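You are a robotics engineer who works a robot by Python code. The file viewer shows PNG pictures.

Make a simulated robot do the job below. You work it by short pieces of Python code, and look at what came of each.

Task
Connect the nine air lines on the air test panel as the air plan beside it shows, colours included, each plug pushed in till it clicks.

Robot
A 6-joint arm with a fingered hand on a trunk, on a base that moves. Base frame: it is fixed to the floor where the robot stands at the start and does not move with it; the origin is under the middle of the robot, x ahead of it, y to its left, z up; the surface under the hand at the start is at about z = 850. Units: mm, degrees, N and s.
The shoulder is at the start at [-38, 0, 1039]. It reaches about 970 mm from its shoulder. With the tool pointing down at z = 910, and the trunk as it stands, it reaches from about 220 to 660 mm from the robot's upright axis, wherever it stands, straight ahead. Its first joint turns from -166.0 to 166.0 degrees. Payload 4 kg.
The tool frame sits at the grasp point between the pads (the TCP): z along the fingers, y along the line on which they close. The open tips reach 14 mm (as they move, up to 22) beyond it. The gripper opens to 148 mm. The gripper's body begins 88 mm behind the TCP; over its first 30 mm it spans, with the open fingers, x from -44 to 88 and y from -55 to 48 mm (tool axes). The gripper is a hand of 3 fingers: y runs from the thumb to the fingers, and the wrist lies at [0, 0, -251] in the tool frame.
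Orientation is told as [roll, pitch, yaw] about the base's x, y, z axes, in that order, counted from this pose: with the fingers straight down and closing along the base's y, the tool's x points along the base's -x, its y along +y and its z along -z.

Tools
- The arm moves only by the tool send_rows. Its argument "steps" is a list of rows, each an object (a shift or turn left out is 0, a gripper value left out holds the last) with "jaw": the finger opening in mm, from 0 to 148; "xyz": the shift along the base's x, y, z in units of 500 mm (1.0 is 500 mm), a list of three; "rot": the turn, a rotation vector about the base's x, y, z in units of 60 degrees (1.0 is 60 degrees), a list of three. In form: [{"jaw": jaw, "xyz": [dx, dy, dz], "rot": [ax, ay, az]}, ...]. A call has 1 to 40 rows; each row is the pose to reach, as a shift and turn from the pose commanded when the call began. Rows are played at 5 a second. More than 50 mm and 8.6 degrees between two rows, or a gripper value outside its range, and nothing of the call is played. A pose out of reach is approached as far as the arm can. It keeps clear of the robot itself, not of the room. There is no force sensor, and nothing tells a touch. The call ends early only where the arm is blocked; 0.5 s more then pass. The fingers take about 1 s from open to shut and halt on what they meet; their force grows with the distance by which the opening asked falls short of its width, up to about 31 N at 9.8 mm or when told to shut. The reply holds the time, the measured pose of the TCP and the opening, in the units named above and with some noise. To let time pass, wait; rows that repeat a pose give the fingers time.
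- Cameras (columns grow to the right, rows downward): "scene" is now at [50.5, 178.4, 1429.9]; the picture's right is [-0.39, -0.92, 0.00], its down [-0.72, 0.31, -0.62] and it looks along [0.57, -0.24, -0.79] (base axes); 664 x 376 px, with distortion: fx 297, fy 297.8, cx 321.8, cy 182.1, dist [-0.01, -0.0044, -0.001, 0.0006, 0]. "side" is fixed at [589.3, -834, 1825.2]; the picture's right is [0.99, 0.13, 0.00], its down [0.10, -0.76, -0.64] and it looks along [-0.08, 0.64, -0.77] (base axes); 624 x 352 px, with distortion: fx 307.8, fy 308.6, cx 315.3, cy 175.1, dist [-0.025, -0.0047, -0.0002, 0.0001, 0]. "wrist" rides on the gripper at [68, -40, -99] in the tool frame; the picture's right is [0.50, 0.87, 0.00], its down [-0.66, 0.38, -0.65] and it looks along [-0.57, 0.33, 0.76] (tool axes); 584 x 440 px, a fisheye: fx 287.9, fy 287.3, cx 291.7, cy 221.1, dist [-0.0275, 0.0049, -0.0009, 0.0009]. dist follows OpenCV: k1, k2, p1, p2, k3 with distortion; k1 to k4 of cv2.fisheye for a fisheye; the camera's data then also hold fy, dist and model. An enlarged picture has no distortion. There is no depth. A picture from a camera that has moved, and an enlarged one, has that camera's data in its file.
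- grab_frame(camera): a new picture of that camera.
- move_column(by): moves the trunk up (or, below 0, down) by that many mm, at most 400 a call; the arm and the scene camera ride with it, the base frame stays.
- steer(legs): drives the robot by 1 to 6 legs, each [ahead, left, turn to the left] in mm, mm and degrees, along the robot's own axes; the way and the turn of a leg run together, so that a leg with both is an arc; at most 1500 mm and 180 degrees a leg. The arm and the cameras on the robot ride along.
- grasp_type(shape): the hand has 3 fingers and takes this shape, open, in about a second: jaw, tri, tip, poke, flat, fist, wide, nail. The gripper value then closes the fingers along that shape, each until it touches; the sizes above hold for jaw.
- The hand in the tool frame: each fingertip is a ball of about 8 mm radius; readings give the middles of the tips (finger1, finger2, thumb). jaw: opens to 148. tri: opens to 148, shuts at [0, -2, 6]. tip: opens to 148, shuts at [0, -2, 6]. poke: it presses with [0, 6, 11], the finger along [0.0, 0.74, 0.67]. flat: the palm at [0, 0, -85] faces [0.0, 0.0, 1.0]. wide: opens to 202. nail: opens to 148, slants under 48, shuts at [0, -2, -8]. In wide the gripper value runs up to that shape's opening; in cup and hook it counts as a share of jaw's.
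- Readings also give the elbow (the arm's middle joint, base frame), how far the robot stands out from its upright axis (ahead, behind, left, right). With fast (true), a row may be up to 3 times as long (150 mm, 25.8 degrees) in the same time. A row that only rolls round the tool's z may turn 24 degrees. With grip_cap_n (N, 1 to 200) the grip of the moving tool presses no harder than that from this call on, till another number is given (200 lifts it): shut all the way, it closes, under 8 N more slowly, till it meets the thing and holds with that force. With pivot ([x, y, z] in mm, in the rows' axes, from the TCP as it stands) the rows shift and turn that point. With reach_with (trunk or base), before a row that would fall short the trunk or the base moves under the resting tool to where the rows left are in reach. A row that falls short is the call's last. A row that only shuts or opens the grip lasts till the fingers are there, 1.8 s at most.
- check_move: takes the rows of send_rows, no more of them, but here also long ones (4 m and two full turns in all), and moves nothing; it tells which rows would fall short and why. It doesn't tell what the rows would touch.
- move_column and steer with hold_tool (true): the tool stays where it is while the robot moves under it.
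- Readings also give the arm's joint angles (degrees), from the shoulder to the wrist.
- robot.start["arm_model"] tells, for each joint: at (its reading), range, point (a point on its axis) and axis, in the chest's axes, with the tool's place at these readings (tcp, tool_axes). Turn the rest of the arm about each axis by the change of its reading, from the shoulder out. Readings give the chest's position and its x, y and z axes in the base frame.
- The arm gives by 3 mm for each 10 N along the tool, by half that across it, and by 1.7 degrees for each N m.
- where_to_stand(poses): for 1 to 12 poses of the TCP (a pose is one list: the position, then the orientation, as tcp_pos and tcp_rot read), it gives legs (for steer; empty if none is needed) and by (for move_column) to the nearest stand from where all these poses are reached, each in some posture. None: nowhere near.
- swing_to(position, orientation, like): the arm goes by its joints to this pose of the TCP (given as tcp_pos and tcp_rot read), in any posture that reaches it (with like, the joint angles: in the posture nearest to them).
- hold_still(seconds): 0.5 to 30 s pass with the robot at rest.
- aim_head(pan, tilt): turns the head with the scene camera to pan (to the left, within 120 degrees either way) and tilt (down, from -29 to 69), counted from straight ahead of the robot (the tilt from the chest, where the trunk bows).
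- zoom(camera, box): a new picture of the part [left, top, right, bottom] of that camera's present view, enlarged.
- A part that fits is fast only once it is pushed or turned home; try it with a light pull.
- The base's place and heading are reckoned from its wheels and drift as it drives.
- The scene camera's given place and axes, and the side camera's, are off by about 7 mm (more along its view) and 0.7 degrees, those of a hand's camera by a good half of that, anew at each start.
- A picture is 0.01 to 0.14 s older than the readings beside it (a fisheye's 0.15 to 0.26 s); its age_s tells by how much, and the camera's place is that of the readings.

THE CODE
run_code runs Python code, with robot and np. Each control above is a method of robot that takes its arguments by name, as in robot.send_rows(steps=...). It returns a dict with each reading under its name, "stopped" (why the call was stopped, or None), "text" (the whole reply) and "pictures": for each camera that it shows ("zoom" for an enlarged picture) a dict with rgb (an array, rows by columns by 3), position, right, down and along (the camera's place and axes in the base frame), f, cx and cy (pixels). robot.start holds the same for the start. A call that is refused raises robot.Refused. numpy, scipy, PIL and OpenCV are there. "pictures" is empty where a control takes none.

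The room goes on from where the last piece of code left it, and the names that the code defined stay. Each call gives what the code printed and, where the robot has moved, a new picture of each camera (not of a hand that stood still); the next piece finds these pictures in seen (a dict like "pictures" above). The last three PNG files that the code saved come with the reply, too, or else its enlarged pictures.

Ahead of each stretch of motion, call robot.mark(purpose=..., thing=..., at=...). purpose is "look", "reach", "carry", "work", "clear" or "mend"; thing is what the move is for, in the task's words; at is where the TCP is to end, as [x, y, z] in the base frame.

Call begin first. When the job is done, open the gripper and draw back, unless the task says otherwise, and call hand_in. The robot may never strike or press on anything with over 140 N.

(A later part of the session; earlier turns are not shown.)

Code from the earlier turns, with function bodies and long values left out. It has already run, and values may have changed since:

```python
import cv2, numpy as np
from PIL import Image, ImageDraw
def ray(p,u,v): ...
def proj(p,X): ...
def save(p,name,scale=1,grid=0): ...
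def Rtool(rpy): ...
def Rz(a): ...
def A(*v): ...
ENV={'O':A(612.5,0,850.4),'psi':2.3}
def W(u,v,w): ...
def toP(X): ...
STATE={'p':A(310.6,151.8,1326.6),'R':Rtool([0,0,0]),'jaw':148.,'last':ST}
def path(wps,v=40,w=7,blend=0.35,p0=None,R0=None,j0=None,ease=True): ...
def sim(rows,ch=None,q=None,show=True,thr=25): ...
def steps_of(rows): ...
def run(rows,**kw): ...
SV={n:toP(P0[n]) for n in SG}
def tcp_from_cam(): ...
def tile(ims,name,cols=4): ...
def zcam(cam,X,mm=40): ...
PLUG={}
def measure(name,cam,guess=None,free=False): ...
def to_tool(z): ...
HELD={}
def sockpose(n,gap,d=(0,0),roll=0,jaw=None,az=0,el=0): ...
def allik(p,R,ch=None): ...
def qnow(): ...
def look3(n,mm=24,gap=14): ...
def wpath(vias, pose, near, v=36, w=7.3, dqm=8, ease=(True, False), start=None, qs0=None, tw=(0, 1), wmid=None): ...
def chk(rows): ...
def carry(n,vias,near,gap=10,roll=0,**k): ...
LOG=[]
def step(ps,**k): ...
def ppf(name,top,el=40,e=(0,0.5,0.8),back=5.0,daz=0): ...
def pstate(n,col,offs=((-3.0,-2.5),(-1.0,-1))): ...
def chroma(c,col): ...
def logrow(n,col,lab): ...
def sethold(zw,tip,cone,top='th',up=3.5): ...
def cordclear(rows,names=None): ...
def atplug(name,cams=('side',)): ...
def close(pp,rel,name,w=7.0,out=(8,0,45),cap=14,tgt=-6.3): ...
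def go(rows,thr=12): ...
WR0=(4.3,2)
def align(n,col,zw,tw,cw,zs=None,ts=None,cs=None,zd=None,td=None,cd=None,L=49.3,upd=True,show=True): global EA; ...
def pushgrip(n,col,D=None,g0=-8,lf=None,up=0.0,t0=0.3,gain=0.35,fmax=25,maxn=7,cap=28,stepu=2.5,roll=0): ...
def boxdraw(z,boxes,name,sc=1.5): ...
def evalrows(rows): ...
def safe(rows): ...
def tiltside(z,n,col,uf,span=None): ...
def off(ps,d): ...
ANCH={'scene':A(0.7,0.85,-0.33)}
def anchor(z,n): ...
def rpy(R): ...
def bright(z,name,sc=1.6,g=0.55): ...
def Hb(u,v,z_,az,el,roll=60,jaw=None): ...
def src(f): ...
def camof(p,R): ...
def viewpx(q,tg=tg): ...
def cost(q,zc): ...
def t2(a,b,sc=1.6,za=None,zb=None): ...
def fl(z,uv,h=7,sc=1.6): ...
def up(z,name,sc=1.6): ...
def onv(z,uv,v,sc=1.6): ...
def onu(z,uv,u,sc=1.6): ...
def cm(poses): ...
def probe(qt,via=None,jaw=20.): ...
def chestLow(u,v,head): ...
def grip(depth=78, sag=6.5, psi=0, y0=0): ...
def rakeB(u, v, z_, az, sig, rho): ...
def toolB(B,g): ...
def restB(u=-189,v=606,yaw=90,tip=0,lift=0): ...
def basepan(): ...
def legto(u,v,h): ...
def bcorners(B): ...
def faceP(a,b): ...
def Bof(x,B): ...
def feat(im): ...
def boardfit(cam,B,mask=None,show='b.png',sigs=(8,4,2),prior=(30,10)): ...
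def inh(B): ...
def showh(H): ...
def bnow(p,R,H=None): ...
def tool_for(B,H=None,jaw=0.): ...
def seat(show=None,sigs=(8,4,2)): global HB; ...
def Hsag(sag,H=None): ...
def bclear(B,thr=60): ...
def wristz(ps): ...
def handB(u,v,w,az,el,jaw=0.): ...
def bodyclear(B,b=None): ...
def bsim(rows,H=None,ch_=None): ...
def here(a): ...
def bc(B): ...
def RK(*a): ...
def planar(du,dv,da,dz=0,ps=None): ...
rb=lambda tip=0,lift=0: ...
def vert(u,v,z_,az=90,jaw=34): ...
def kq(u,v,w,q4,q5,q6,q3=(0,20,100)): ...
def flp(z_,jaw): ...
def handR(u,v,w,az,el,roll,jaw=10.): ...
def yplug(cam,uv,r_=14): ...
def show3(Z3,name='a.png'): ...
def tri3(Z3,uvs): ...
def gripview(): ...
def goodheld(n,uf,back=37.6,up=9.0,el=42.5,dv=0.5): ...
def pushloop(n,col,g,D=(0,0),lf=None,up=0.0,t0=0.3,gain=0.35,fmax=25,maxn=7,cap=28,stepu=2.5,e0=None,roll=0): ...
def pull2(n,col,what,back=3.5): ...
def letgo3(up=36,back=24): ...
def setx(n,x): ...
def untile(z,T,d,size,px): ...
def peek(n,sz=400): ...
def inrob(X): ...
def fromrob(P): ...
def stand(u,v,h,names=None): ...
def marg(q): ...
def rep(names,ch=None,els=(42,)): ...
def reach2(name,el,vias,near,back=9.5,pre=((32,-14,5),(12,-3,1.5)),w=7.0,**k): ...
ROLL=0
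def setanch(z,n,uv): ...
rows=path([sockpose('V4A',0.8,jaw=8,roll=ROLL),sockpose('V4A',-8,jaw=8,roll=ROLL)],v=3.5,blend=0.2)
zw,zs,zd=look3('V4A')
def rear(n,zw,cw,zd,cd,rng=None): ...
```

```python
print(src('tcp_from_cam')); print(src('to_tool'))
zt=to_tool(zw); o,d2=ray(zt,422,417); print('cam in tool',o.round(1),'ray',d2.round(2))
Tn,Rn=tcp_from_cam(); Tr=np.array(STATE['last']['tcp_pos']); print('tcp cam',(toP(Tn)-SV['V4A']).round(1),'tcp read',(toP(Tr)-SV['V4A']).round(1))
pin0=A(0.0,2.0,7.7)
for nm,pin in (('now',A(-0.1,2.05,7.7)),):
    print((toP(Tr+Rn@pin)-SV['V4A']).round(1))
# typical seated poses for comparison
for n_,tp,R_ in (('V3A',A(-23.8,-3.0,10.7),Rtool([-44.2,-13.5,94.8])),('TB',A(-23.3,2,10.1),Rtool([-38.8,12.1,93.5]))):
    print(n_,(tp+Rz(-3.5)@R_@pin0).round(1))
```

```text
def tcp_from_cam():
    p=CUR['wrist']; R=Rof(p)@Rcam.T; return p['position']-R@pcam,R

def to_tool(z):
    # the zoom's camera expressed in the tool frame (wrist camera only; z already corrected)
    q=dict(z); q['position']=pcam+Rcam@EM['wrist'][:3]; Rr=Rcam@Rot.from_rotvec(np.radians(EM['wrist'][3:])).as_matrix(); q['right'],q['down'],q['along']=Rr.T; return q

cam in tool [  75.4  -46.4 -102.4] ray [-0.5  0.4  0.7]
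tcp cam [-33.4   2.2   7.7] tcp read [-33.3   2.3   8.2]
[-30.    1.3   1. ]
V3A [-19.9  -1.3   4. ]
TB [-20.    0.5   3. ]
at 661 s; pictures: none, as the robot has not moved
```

```python
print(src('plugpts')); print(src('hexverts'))
zc=zcam('wrist',W(*(SV['V4A']+A(-42,0,0))),12); zf=zcam('wrist',W(*(SV['V4A']+A(-10,0,0))),14)
tile([Image.fromarray(bright(zc['rgb']) if False else zc['rgb']),Image.fromarray(zf['rgb'])],'a.png',2)
```

```text
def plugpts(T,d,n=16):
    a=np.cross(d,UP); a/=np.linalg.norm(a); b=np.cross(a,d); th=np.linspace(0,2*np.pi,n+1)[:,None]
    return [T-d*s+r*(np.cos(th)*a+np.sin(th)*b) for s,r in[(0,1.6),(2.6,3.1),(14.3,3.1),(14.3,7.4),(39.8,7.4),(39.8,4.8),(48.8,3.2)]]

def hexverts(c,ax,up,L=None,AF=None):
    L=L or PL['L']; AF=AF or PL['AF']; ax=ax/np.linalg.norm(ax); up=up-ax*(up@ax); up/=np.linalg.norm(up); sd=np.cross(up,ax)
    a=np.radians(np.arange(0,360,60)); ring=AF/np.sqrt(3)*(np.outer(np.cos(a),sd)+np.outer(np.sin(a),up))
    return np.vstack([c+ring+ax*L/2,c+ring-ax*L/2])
at 661 s; pictures: a.png
```

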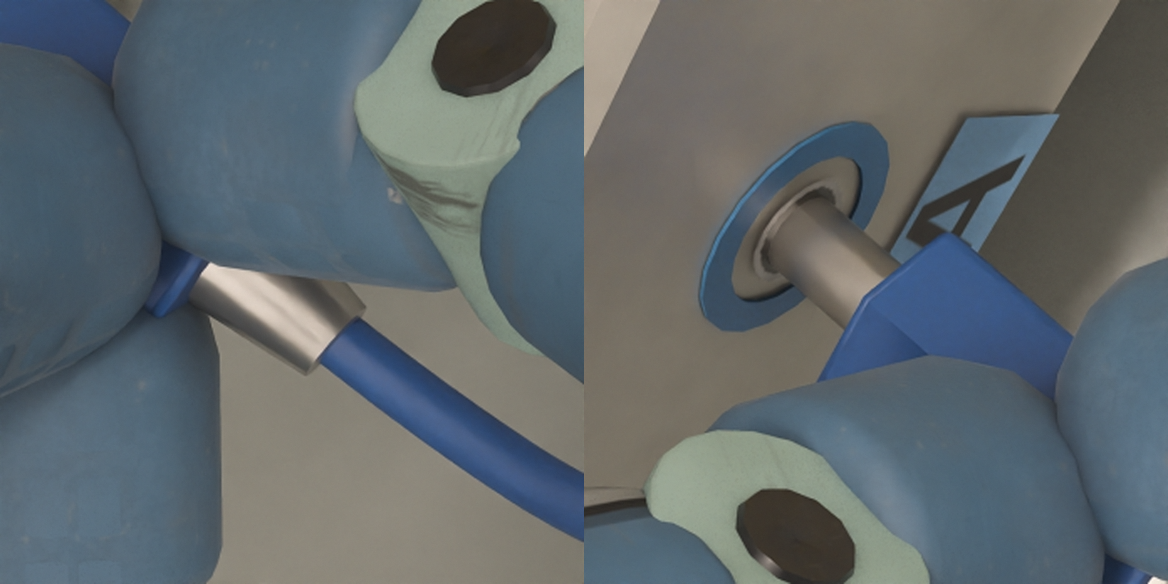

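```python
ok=pushloop('V4A','b',-8,D=(-1.3,1.7),roll=ROLL,e0=-0.8,maxn=5); print(ok); save(dict(rgb=LOG[-1][5]),'a.png')
```

```text
-10.5 cmd [-28.4   0.3  10.1] err [-1.7  0.3  0.9] hex  -6.89 ( 0.0) rear-up  -0.6 deg (edge -6.6 q 1.0) [ 3.   3.6 -1.8]
 -13.0 cmd [-25.9   0.3  10.4] err [-2.8  0.6  0.5] hex  -6.59 ( 0.1) rear-up   nan deg (edge nan q 0.0) [ 1.2  3.8 -0.7]
 -15.5 cmd [-23.4   0.3  10.4] err [-3.9 -0.1 -1.1] hex  -5.86 ( 0.0) rear-up  -1.7 deg (edge -6.9 q 1.0) [1.2 3.8 0.7]
 -18.0 cmd [-20.9   0.3  11.1] err [-5.   1.1 -0.3] hex  -3.53 (-0.0) rear-up   nan deg (edge nan q 0.0) [1.2 3.8 0.7]
 -20.5 cmd [-18.4   0.3  11.1] err [-4.8  0.6  0. ] hex  -1.98 ( 0.1) rear-up  -1.7 deg (edge -6.9 q 1.0) [1.2 3.8 0.7]
False
at 664 s; pictures: scene, wrist, side, a.png
```

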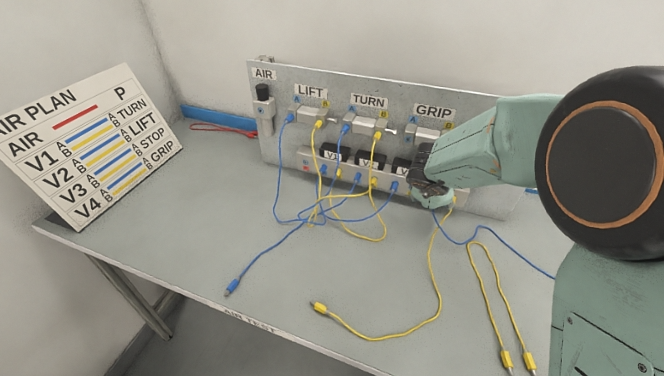

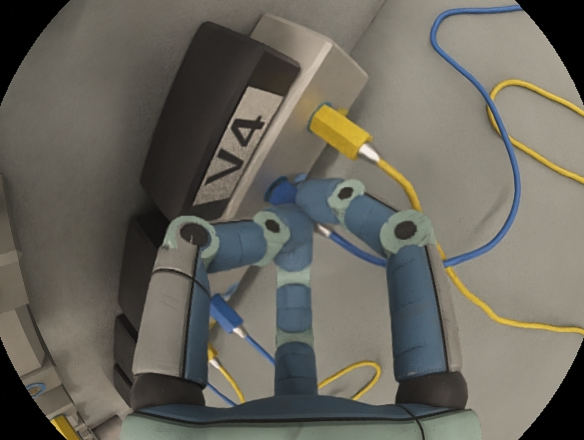

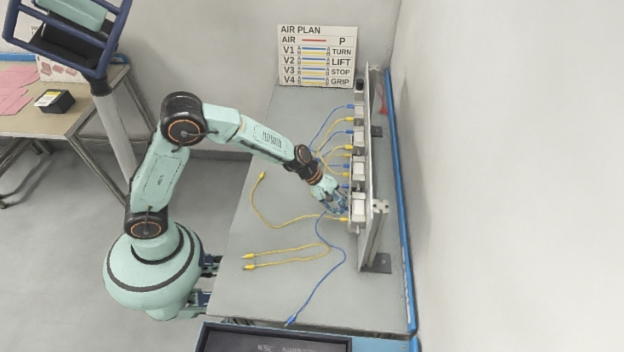

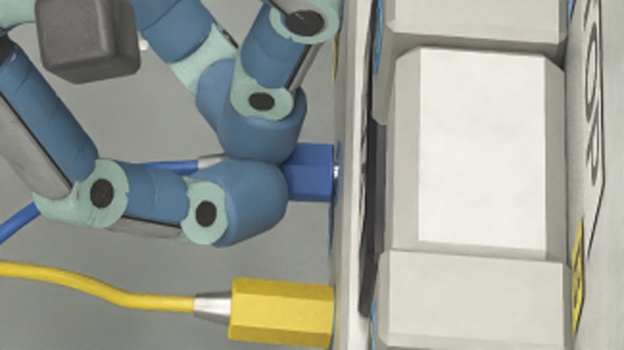

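```python
step(sockpose('V4A',-23.2,(-1.1,3.2),jaw=2,roll=ROLL),grip_cap_n=28); z=logrow('V4A','b',-23.2); save(z,'a.png')
```

```text
-23.2 cmd [-15.7   0.5  11.3] err [-5.5  0.6  0.1] hex  -0.46 ( 1.2) rear-up   nan deg (edge nan q 0.0) [2.7 3.8 1. ]
at 665 s; pictures: scene, wrist, side, a.png
```

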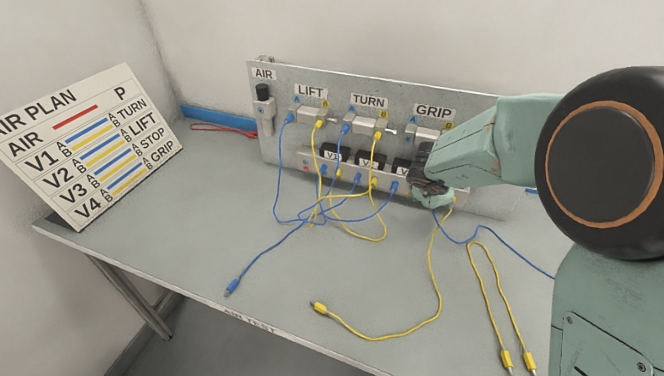

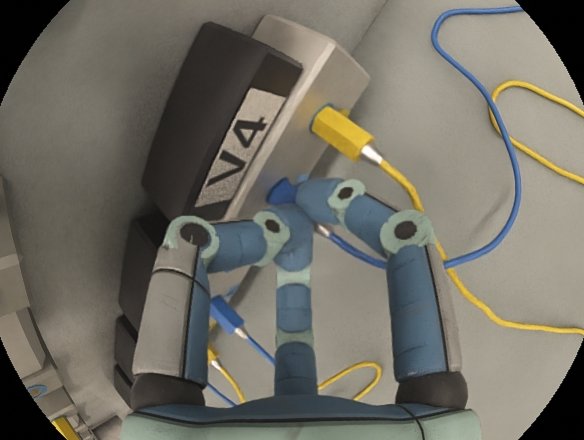

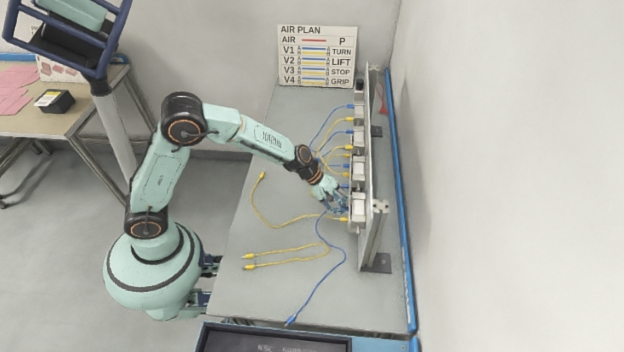

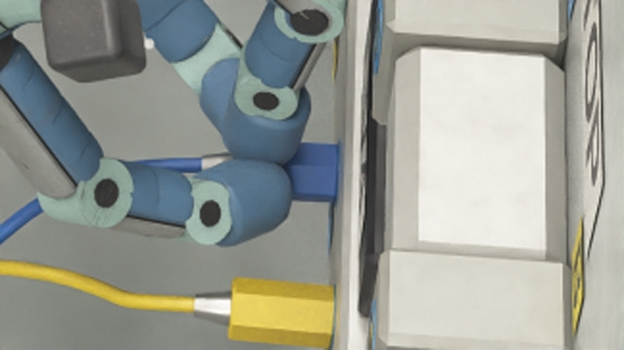

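```python
z=pull2('V4A','b','the blue plug in V4 A'); save(z,'a.png')
zb=zcam('side',W(-160,-590,7),70); save(zb,'b.png'); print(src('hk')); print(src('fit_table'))
```

```text
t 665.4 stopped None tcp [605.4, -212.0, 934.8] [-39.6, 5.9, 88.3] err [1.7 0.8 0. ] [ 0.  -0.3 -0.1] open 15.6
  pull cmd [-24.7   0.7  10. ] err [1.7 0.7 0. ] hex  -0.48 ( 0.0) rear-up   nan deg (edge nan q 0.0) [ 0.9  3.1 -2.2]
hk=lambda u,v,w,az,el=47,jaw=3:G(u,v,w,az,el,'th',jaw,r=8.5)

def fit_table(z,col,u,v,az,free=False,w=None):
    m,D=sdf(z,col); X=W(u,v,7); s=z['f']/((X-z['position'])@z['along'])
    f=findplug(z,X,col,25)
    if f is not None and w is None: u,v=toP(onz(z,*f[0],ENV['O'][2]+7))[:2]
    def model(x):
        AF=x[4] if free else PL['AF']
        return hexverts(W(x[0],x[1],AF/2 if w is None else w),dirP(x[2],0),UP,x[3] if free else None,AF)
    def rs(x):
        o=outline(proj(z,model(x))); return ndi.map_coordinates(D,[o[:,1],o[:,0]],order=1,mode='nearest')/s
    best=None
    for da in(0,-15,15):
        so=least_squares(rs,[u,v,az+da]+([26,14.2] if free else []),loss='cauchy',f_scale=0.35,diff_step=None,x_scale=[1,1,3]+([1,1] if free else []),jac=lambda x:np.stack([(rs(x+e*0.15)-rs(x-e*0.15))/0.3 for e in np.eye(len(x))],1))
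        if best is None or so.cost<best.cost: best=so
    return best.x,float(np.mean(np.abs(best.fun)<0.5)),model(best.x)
at 665 s; pictures: scene, wrist, side, a.png, b.png
```

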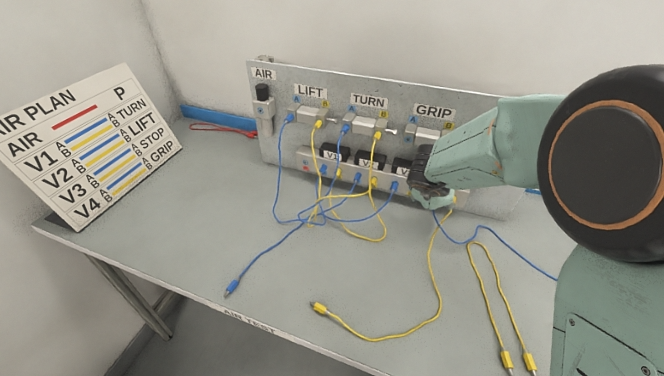

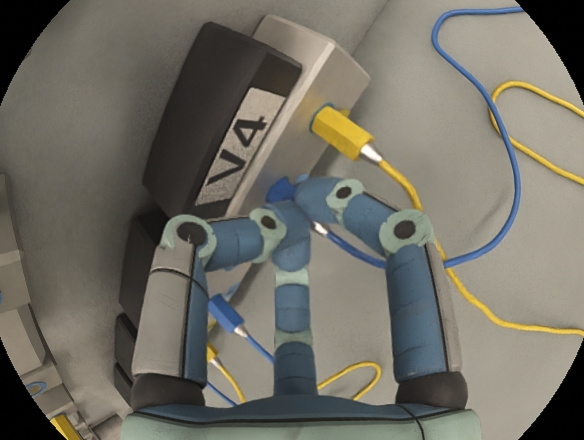

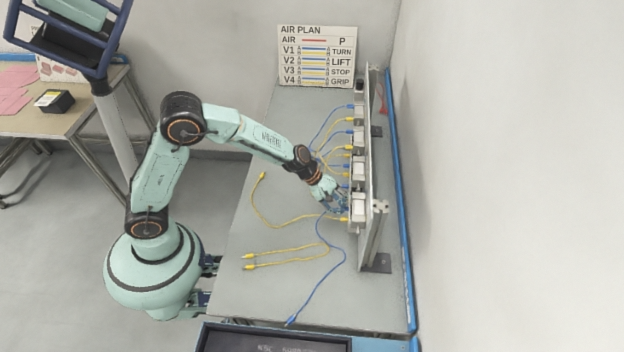

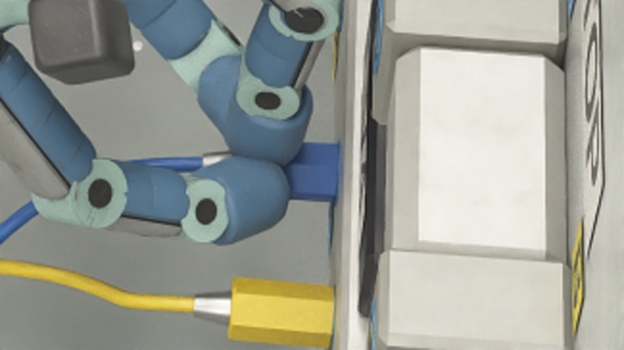

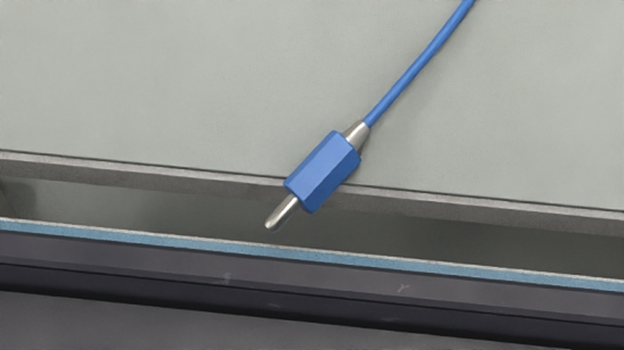

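```python
s=src('align') or ''
s=s.replace("def align(","def align2(").replace("        if TS[0] is not None:","        pn=Tn+Rn@A(0,2,7.7); upv=Rn@A(0,-1,0); upv=upv-ax*(upv@ax); upv/=np.linalg.norm(upv); e_=pn-T; out+=[(e_@upv-PIN[0])/0.9,(e_@np.cross(upv,ax)-PIN[1])/1.0]\n        if TS[0] is not None:").replace("(x[3]-az0)/2.5,(x[4]-el0)/3.5","(x[3]-az0)/4,(x[4]-el0)/4.5")
exec(s); PIN=[3.2,0.0]; print('pn=' in s)
ims=[measure('Y3a','side'),measure('Y3b','side'),measure('Y3a','scene'),measure('Y3b','scene')]; tile(ims,'m.png',4)
r1=letgo3(up=34,back=26); PLUG['Y3a']=tuple(np.array(PLUG['Y3a']))
P=lambda de:ppf('Y3a','th',42+de,back=9.5); pp=P(0)
r2,qs=wpath([(-130,-250,150),(-250,-350,130)],pp(39,fwd=-16),(-2,82,-7),start=r1[-1],ease=(False,False),wmid=(62,48,42),w=8,dqm=9)
rows=r1+r2; rows+=path([pp(19,fwd=-4),pp(7)+(7,)],v=15,p0=rows[-1][0],R0=rows[-1][1],j0=rows[-1][2],ease=False); chk(rows); cordclear(rows); print(qs[::3].round())
for p,R_,j in rows[::2]: print(toP(p).round(),end=' ')
```

```text
True
Y3a side [-324.9 -398.  -164.4] fit 0.89
Y3b side [-314.2 -436.5 -164.2] fit 0.87
Y3a scene [-325.4 -397.6 -164.6] fit 0.93
Y3b scene [-314.7 -436.1 -164.4] fit 0.91
35 rows; ik err 0.0 max dq 8 limit margin 14 min|q5| 2 q [ 22.5  28.7 109.2  -6.2  79.5  -9.8] [(-2, 'tip-table', 34), (-1, 'tip-manif', 0), (3, 'finger-table', 34), (3, 'finger-valves', 0), (4, 'tip-valves', 0), (9, 'finger-manif', 0)]
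would fall short: row 29 (row 29: joint 3 at its end (1 is at the shoulder); short by 8.0 mm and 238.0 degrees; another posture of the arm reaches the last pose; with reach_with the robot looks for a place from which the rows are in reach)
cords {'B2': (174, 'hand', 0), 'B3': (144, 'finger', 1), 'Y2': (246, 'hand', 2), 'Y1': (101, 'hand', 0)}
[[  4.   7. 117. 114. -17.  77.]
 [ 14.  -2. 129.  99.   6.  67.]
 [ 26.  -5. 133.  82.  28.  56.]
 [ 38.  -5. 131.  64.  46.  44.]
 [ 43.  -1. 126.  48.  59.  32.]
 [ 42.   3. 119.  34.  68.  21.]
 [ 38.  10. 113.  21.  75.  11.]
 [ 32.  17. 109.   9.  80.   2.]
 [ 25.  24. 106.  -2.  84.  -7.]]
[ -24. -225.   83.] [ -36. -225.   96.] [ -51. -225.  117.] [ -79. -231.  133.] [-108. -241.  146.] [-138. -254.  150.] [-167. -274.  148.] [-195. -299.  144.] [-219. -322.  139.] [-239. -340.  134.] [-254. -353.  128.] [-267. -363.  118.] [-278. -372.  103.] [-287. -380.   86.] [-296. -386.   68.] [-304. -392.   50.] [-315. -395.   29.] [-319. -396.   18.]
at 665 s; pictures: scene, wrist, side, m.png
```

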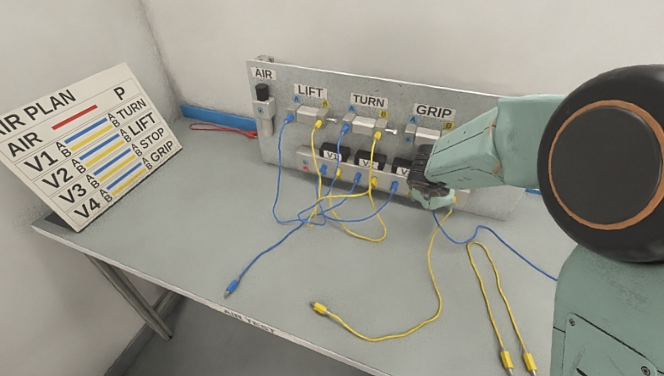

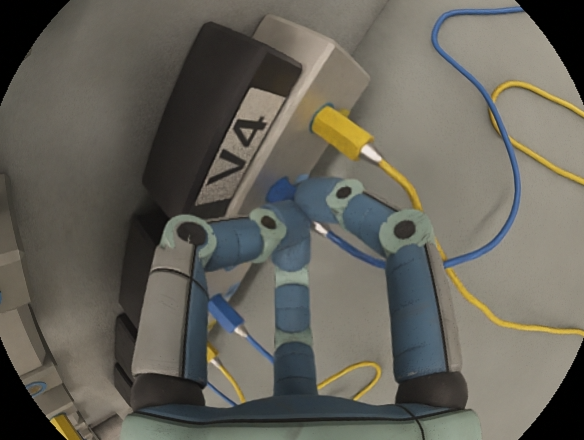

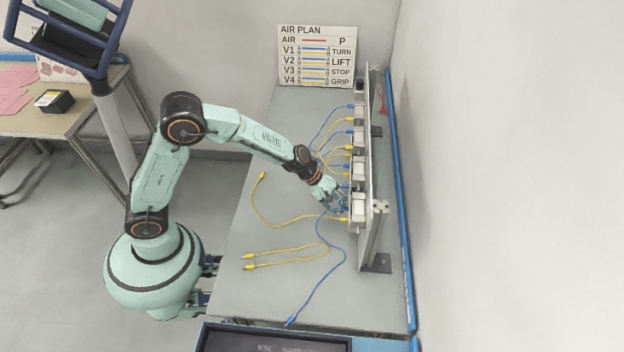

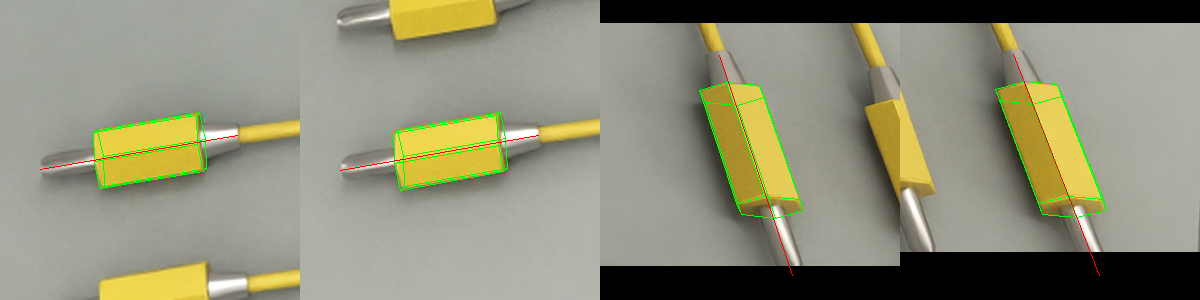

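```python
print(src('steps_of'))
_so=steps_of
def steps_of(rows):
    st=_so(rows); prev=np.zeros(3)
    for s_ in st:
        rv=np.array(s_['rot'])*60; m=np.linalg.norm(rv)
        if m>1e-6:
            alt=rv*(1-360/m)
            if np.linalg.norm(alt-prev)<np.linalg.norm(rv-prev): rv=alt
        s_['rot']=(rv/60).tolist(); prev=rv
    return st
s=src('run').replace(">170: n=k;break",">999: n=k;break"); exec(s)
chk(rows); print(np.linalg.norm(steps_of(rows)[-1]['rot'])*60)
```

```text
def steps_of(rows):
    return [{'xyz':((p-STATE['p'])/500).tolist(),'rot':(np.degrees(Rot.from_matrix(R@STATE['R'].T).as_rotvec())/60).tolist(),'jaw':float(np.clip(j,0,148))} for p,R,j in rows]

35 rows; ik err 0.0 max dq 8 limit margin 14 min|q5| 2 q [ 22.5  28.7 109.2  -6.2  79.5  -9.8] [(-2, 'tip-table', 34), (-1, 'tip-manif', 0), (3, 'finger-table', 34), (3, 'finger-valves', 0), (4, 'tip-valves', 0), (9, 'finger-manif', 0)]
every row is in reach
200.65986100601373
at 665 s; pictures: scene, wrist, side
```

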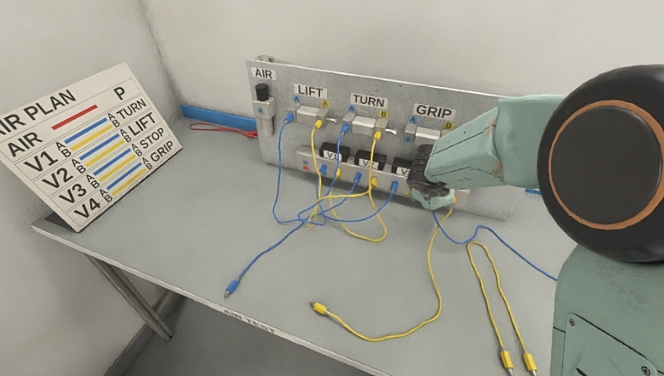

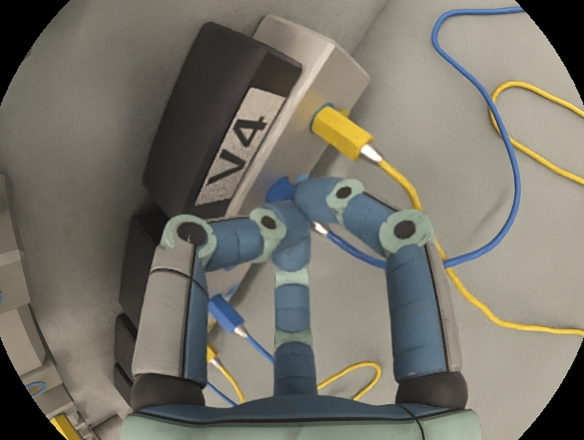

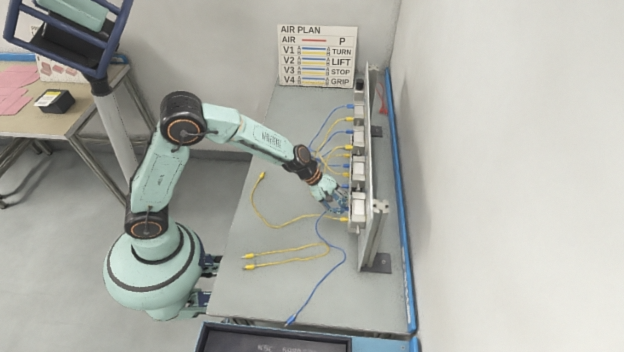

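```python
robot.mark(purpose='clear',thing='blue plug in V4 A',at=r1[-1][0].tolist()); run(r1,grip_cap_n=8)
rows=rows[len(r1):]; rv=np.array([s_['rot'] for s_ in steps_of(rows)])*60; print(np.linalg.norm(np.diff(rv,axis=0),axis=1).max())
robot.mark(purpose='reach',thing='yellow air line plug for V3 B',at=rows[-1][0].tolist())
run(rows,grip_cap_n=8); rel=atplug('Y3a'); z=zcam('wrist',W(PLUG['Y3a'][0],PLUG['Y3a'][1],7),38); save(z,'a.png'); print(pstate('V4A','b')[:2])
```

```text
t 666.9 stopped None tcp [576.6, -214.5, 970.2] [-39.6, 5.9, 88.3] err [-1.2 -0.2  1.4] [ 0.  -0.3 -0.1] open 26.5
9.219082521914407
t 673.4 stopped None tcp [320.7, -399.3, 870.0] [-48.4, 0.0, -71.4] err [ 1.2  1.6 -0.2] [-0.1  0.4 -0.1] open 28.7
Y3a wrist [-323.8 -397.9 -164.8] fit 0.83
tips mid [-11.   -0.7   6.8] wrist fit [-1.5  0.7] -> tips rel. plug [-9.5 -1.4] daz -0.3
(np.float64(-0.5087416768918386), np.float64(0.13444137606926682))
at 673 s; pictures: scene, wrist, side, m.png, a.png
```

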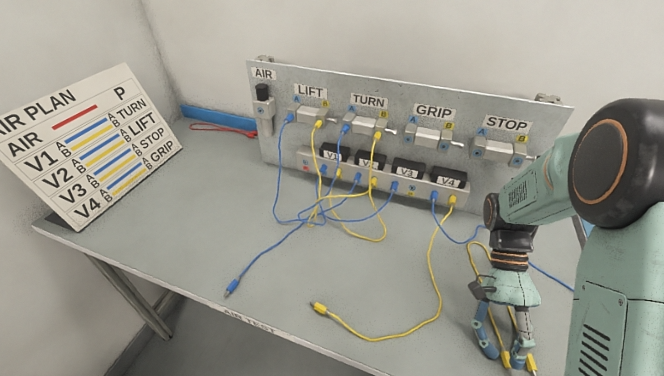

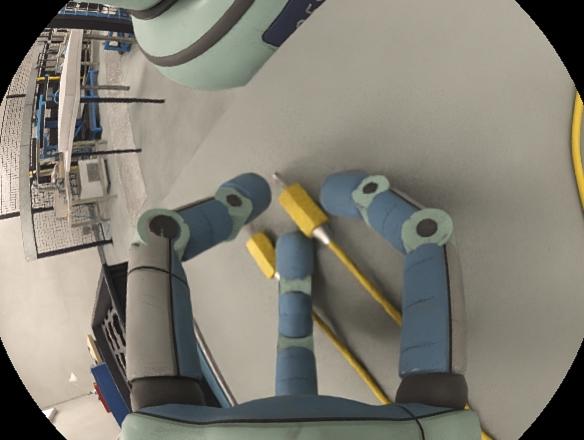

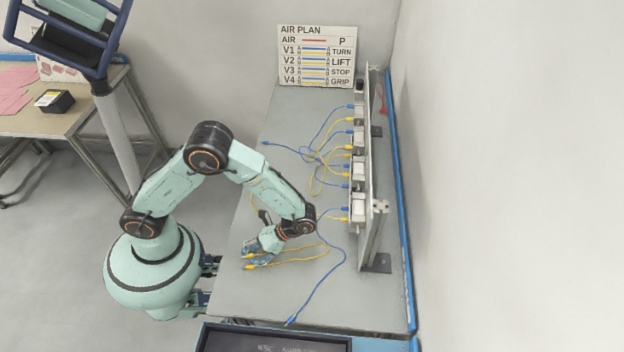

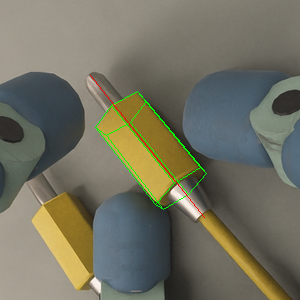

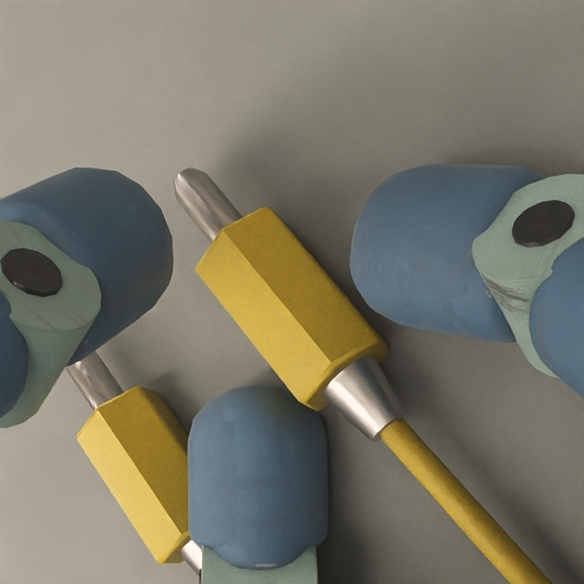

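```python
robot.mark(purpose='carry',thing='yellow air line plug to V3 B',at=sockpose('V3B',10)[0].tolist())
close(pp,rel,'Y3a',w=5.6,out=(0,-10,48),tgt=-8.0); zw=gripview()
```

```text
t 684.0 stopped None tcp [321.7, -401.1, 867.1] [-48.3, 0.0, -71.4] err [1.2 0.7 0.7] [-0.1  0.3 -0.1] open 15.0
[[12.0, 4.5, 4.3], [-11.4, 2.7, 3.3], [-0.1, -7.9, 3.1]]
t 685.7 stopped None tcp [317.7, -392.3, 915.3] [-48.3, 0.0, -71.4] err [0.4 0.1 0.9] [-0.1  0.3 -0.1] open 15.9
[[11.9, 2.0, 3.5], [-11.5, 2.0, 3.1], [0.1, -6.8, 1.5]]
at 686 s; pictures: scene, wrist, side, a.png, b.png
```

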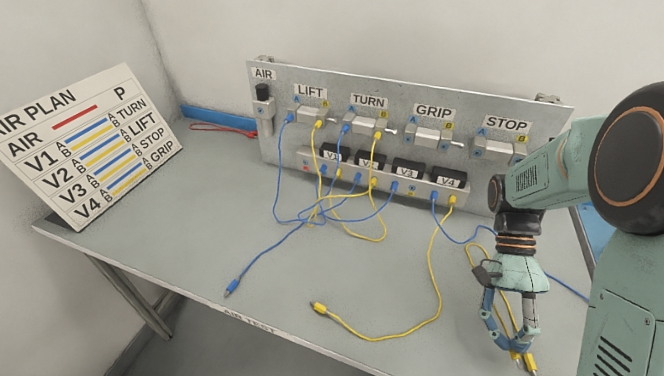

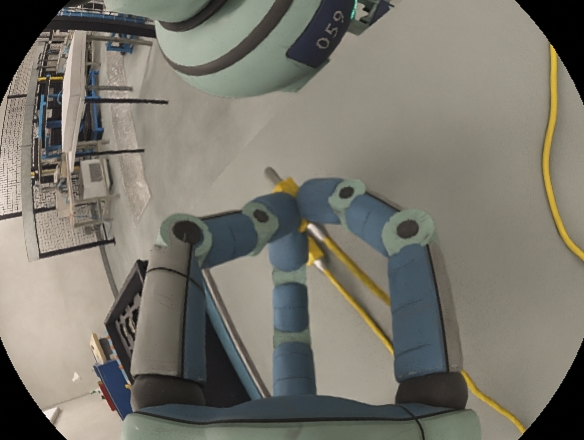

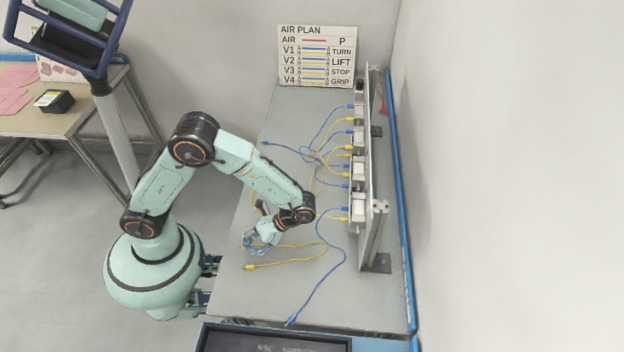

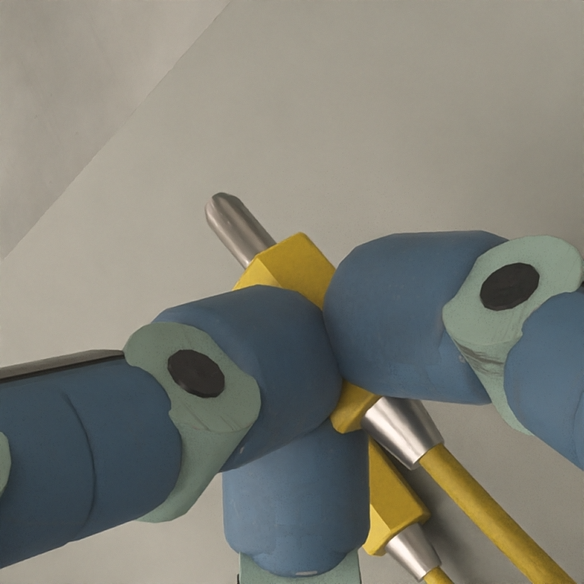

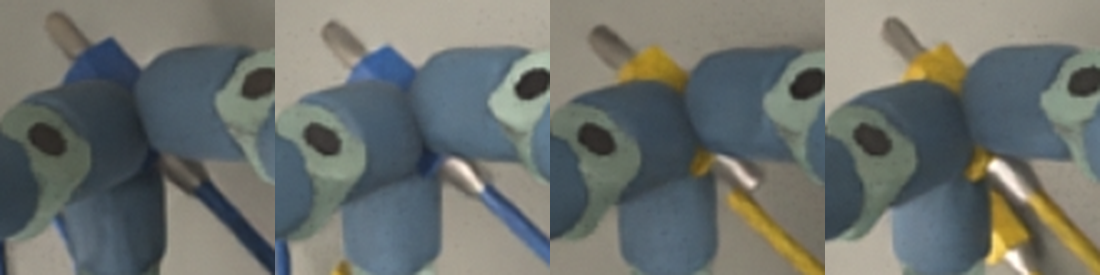

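```python
sethold(zw,(214,199),(429,455),up=3); print('pitch',np.degrees(np.arccos(HELD['ax'][2])))
ROLL=0
print([q.round() for q in allik(*sockpose('V3B',10)[:2])])
rows=carry('V3B',[(-310,-330,105),(-250,-240,125),(-150,-185,115)],(85,-22,115),roll=ROLL,wmid=(50,48,45)); cordclear(rows)
print()
for p,R,j in rows[::3]:
    a=Rz(-ENV['psi'])@R@HELD['ax']; print(np.degrees([np.arctan2(a[1],a[0]),-np.arcsin(a[2])]).round(),end=' ')
```

```text
tip [ -0.1 -18.5  32.7] cone [ 0.1 15.7 -4. ] pitch above tool z 43.0 yaw -0.2
{'tip': array([ -0.1, -19.7,  31.5]), 'ax': array([-0. , -0.7,  0.7]), 'top': 'th'}
pitch 45.97009081679571
[array([ -2.,  16., 114., -93.,  19., -66.]), array([ -2.,  16., 114.,  87., -19., 114.])]
32 rows; ik err 0.0 max dq 6 limit margin 16 min|q5| 1 q [ -2.   16.1 114.2  86.3 -19.4 114.4] [(24, 'tip-manif', 31)]
every row is in reach
[[ 23.  22. 109.  -4.  84.  -9.]
 [ 26.  -5. 130.  49.  49.  44.]
 [ -4.  12. 119.  84. -21. 118.]]
[-356. -391.   59.] [-353. -366.   70.] [-347. -341.   80.] [-339. -314.   87.] [-324. -286.   93.] [-303. -256.   99.] [-277. -229.  104.] [-249. -206.  107.] [-219. -188.  108.] [-185. -175.  107.] [-152. -166.  104.] [-121. -162.  102.] [ -92. -162.   96.] [ -65. -164.   88.] [ -40. -170.   78.] [ -16. -170.   72.] cords {'B2': (137, 'hand', 31), 'B3': (104, 'finger', 31), 'Y2': (203, 'hand', 29), 'Y1': (63, 'hand', 31)}

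[-167.   -2.] [174.   8.] [153.  15.] [132.  18.] [110.  17.] [89. 14.] [68. 10.] [48.  7.] [27.  5.] [7. 2.] [ 0. -0.]
at 686 s; pictures: scene, wrist, side
```

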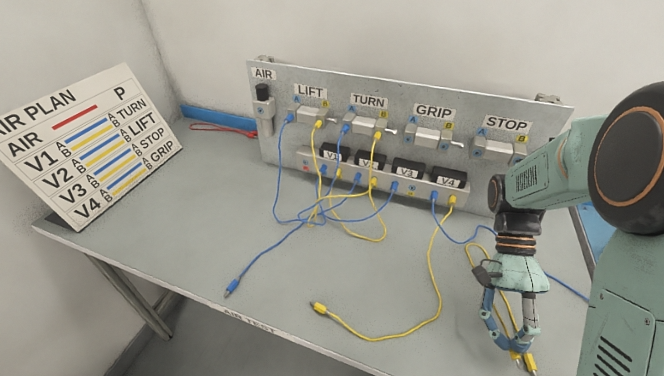

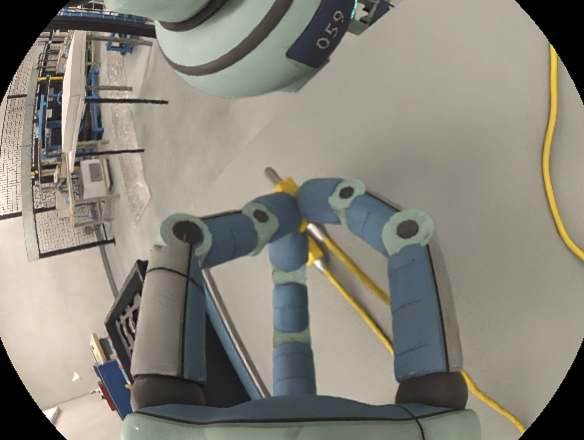

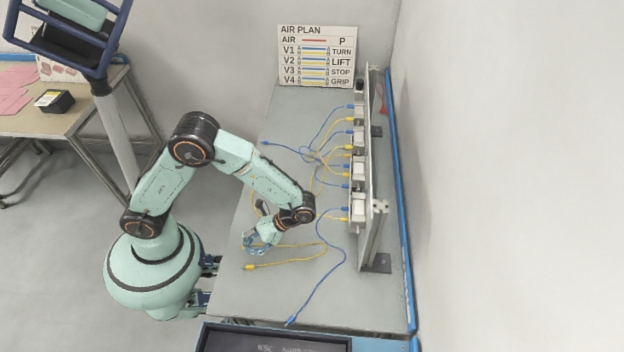

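```python
go(rows); print(qnow()); zw,zs,zd=look3('V3B'); save(zw,'a.png'); save(zs,'b.png'); save(zd,'c.png')
```

```text
t 692.8 stopped None tcp [580.6, -158.1, 934.8] [-44.1, -0.1, 93.1] err [1.3 0.9 1.6] [ 0.3 -0.1  0.1] open 14.8
[ -1.8  15.9 114.1  86.2 -19.1 114.4]
at 693 s; pictures: scene, wrist, side, a.png, b.png, c.png
```

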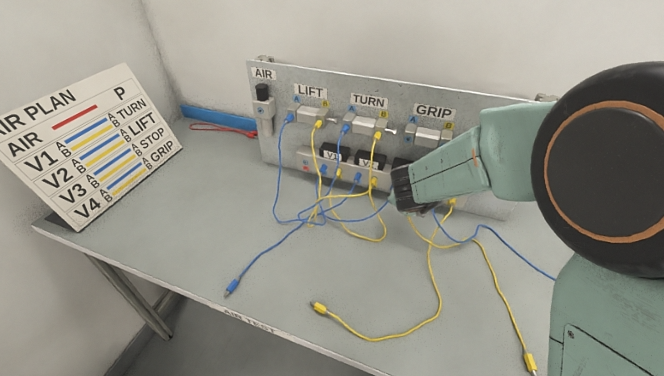

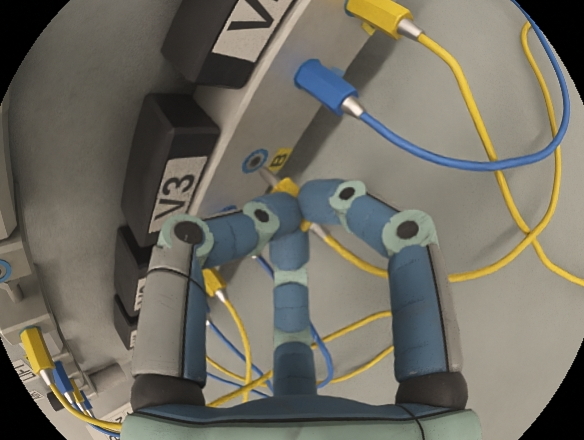

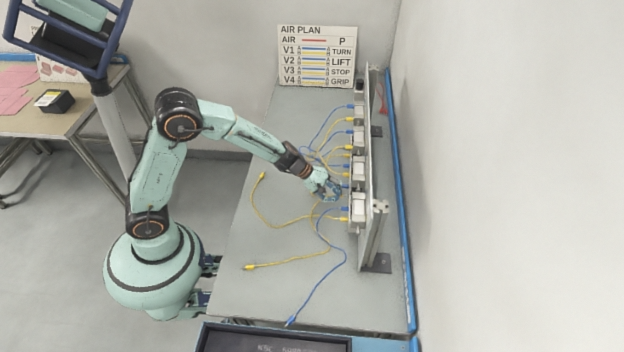

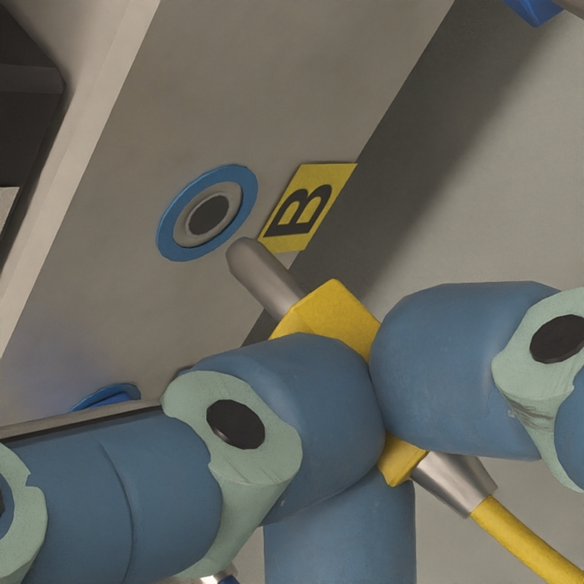

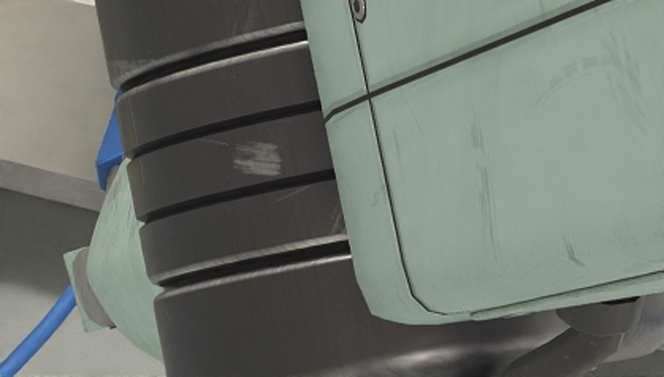

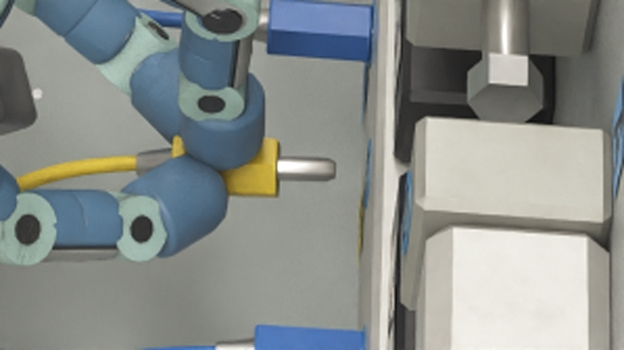

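```python
x=align2('V3B','y',zw,(234,245),(483,504),None,None,None,zd,(336,170),(137,162))
```

```text
wrist ring shift [ 1.1 -1.   0. ] dia 17.5
side tilt -2.8 q 1.0
tip rel. socket [-8.3 -1.4  2.3] az -0.2 el -4.1; side shift 1.4 0.1 wrist range 4.2 res 2.0 | model [-10.2  -0.8   1.4] 0.0 -0.1
at 693 s; pictures: al.png
```

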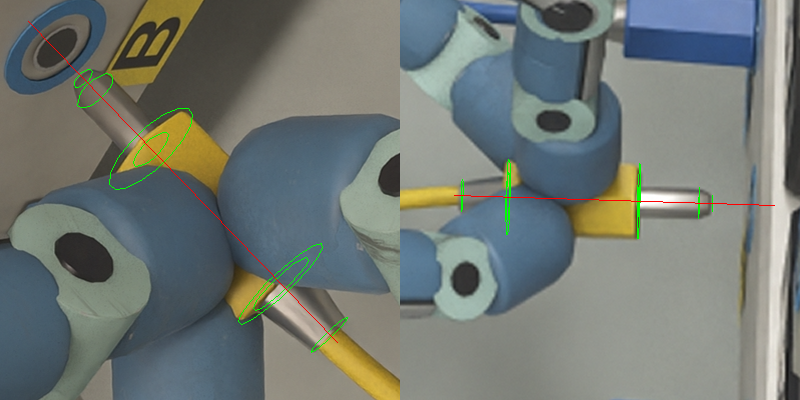

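```python
robot.mark(purpose='work',thing='push the yellow plug into V3 B',at=sockpose('V3B',-15,roll=ROLL)[0].tolist())
setx('V3B',(-8.3,-1.1,2.1,0.3,-3.5))
rows=path([sockpose('V3B',3,jaw=8,roll=ROLL)],v=6,w=4); sim(rows); run(rows); zw,zs,zd=look3('V3B'); save(zw,'a.png'); save(zd,'c.png')
```

```text
1 rows; ik err 0.0 max dq 19 limit margin 37 min|q5| 19 q [ -1.3  16.8 110.4 105.4 -18.8  94.9] [(18, 'tip-manif', 0), (21, 'finger-manif', 0), (22, 'finger-valves', 0), (24, 'tip-valves', 0)]
t 693.4 stopped None tcp [585.2, -155.9, 934.6] [-40.5, 0.8, 92.7] err [0.2 1.5 1.2] [-0.2  0.  -0. ] open 14.7
at 693 s; pictures: scene, wrist, side, a.png, c.png
```

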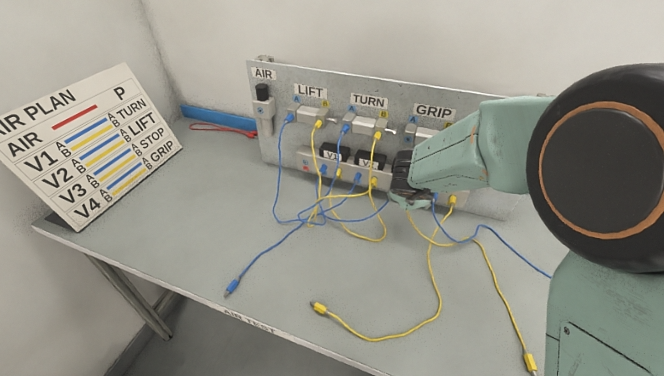

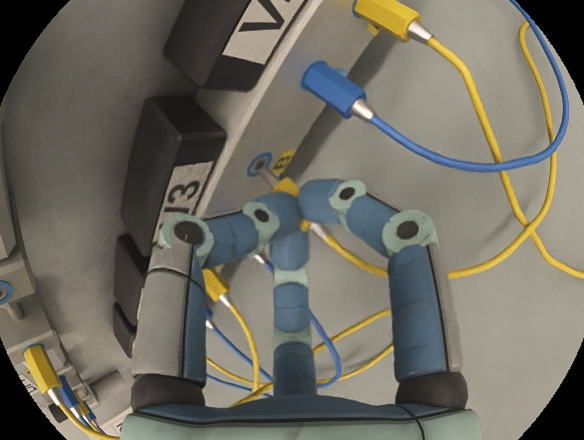

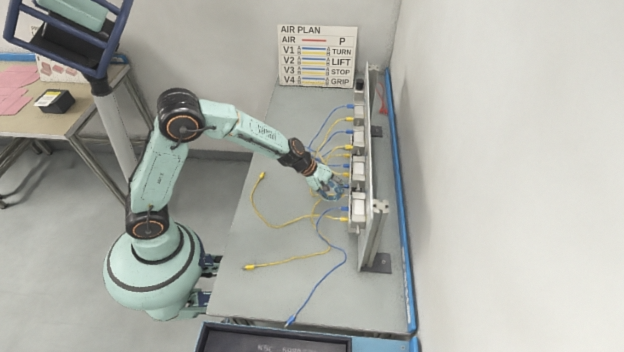

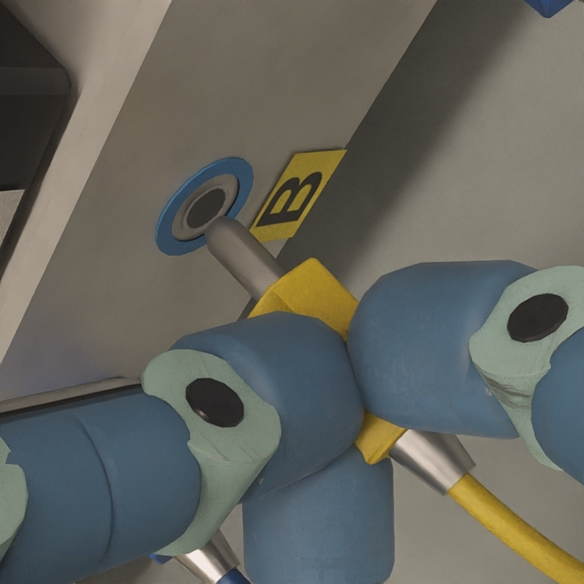

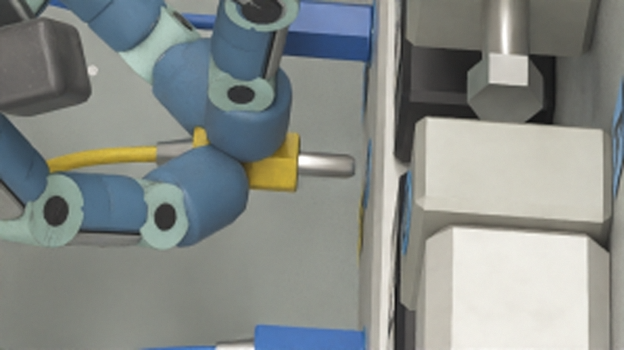

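```python
setanch(zw,'V3B',(204,205.5)); x=align2('V3B','y',zw,(212,225),(459,481),None,None,None,zd,(355,167),(158,153),upd=False)
```

```text
[1.1 0.2 0.8]
wrist no ring: stored shift
side tilt -0.2 q 0.8
tip rel. socket [-3.6  0.2  1.8] az -0.0 el -0.2; side shift 1.3 -0.0 wrist range 4.6 res 1.9 | model [-4.2 -1.7  3.1] 0.0 0.1
at 693 s; pictures: al.png
```

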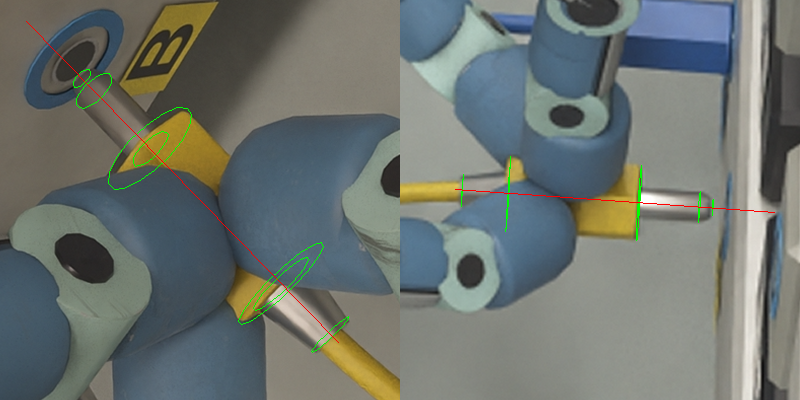

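```python
setx('V3B',(-3.6,0.3,1.4,0,-0.1)); LF=0
rows=path([sockpose('V3B',1.5,jaw=8,roll=ROLL),sockpose('V3B',-8,jaw=8,roll=ROLL)],v=3.5,blend=0.2); sim(rows)
run(rows); z=logrow('V3B','y',-8)
def pinoff(n):
    Tr=0.5*(np.array(STATE['last']['tcp_pos'])+tcp_from_cam()[0]); return (toP(Tr+STATE['R']@A(0,2,7.7))-SV[n]).round(1)
zw,zs,zd=look3('V3B'); save(zw,'a.png'); save(zd,'c.png'); print(pinoff('V3B'))
```

```text
5 rows; ik err 0.0 max dq 2 limit margin 37 min|q5| 18 q [ -0.6  18.2 108.3 108.1 -18.5  91.6] [(7, 'tip-manif', 4), (11, 'finger-manif', 4), (11, 'finger-valves', 4), (13, 'tip-valves', 4)]
t 694.6 stopped None tcp [593.9, -155.8, 932.6] [-40.3, 0.9, 92.8] err [-2.7  1.2  0.5] [-0.3  0.1  0.1] open 15.1
    -8 cmd [-28.7   0.8   7.3] err [-2.6  1.4  0.5] hex -10.43 (-0.1) rear-up   nan deg (edge nan q 0.0) [ 4.3  3.2 -5. ]
[-28.5   1.2   0.7]
at 695 s; pictures: scene, wrist, side, a.png, c.png
```

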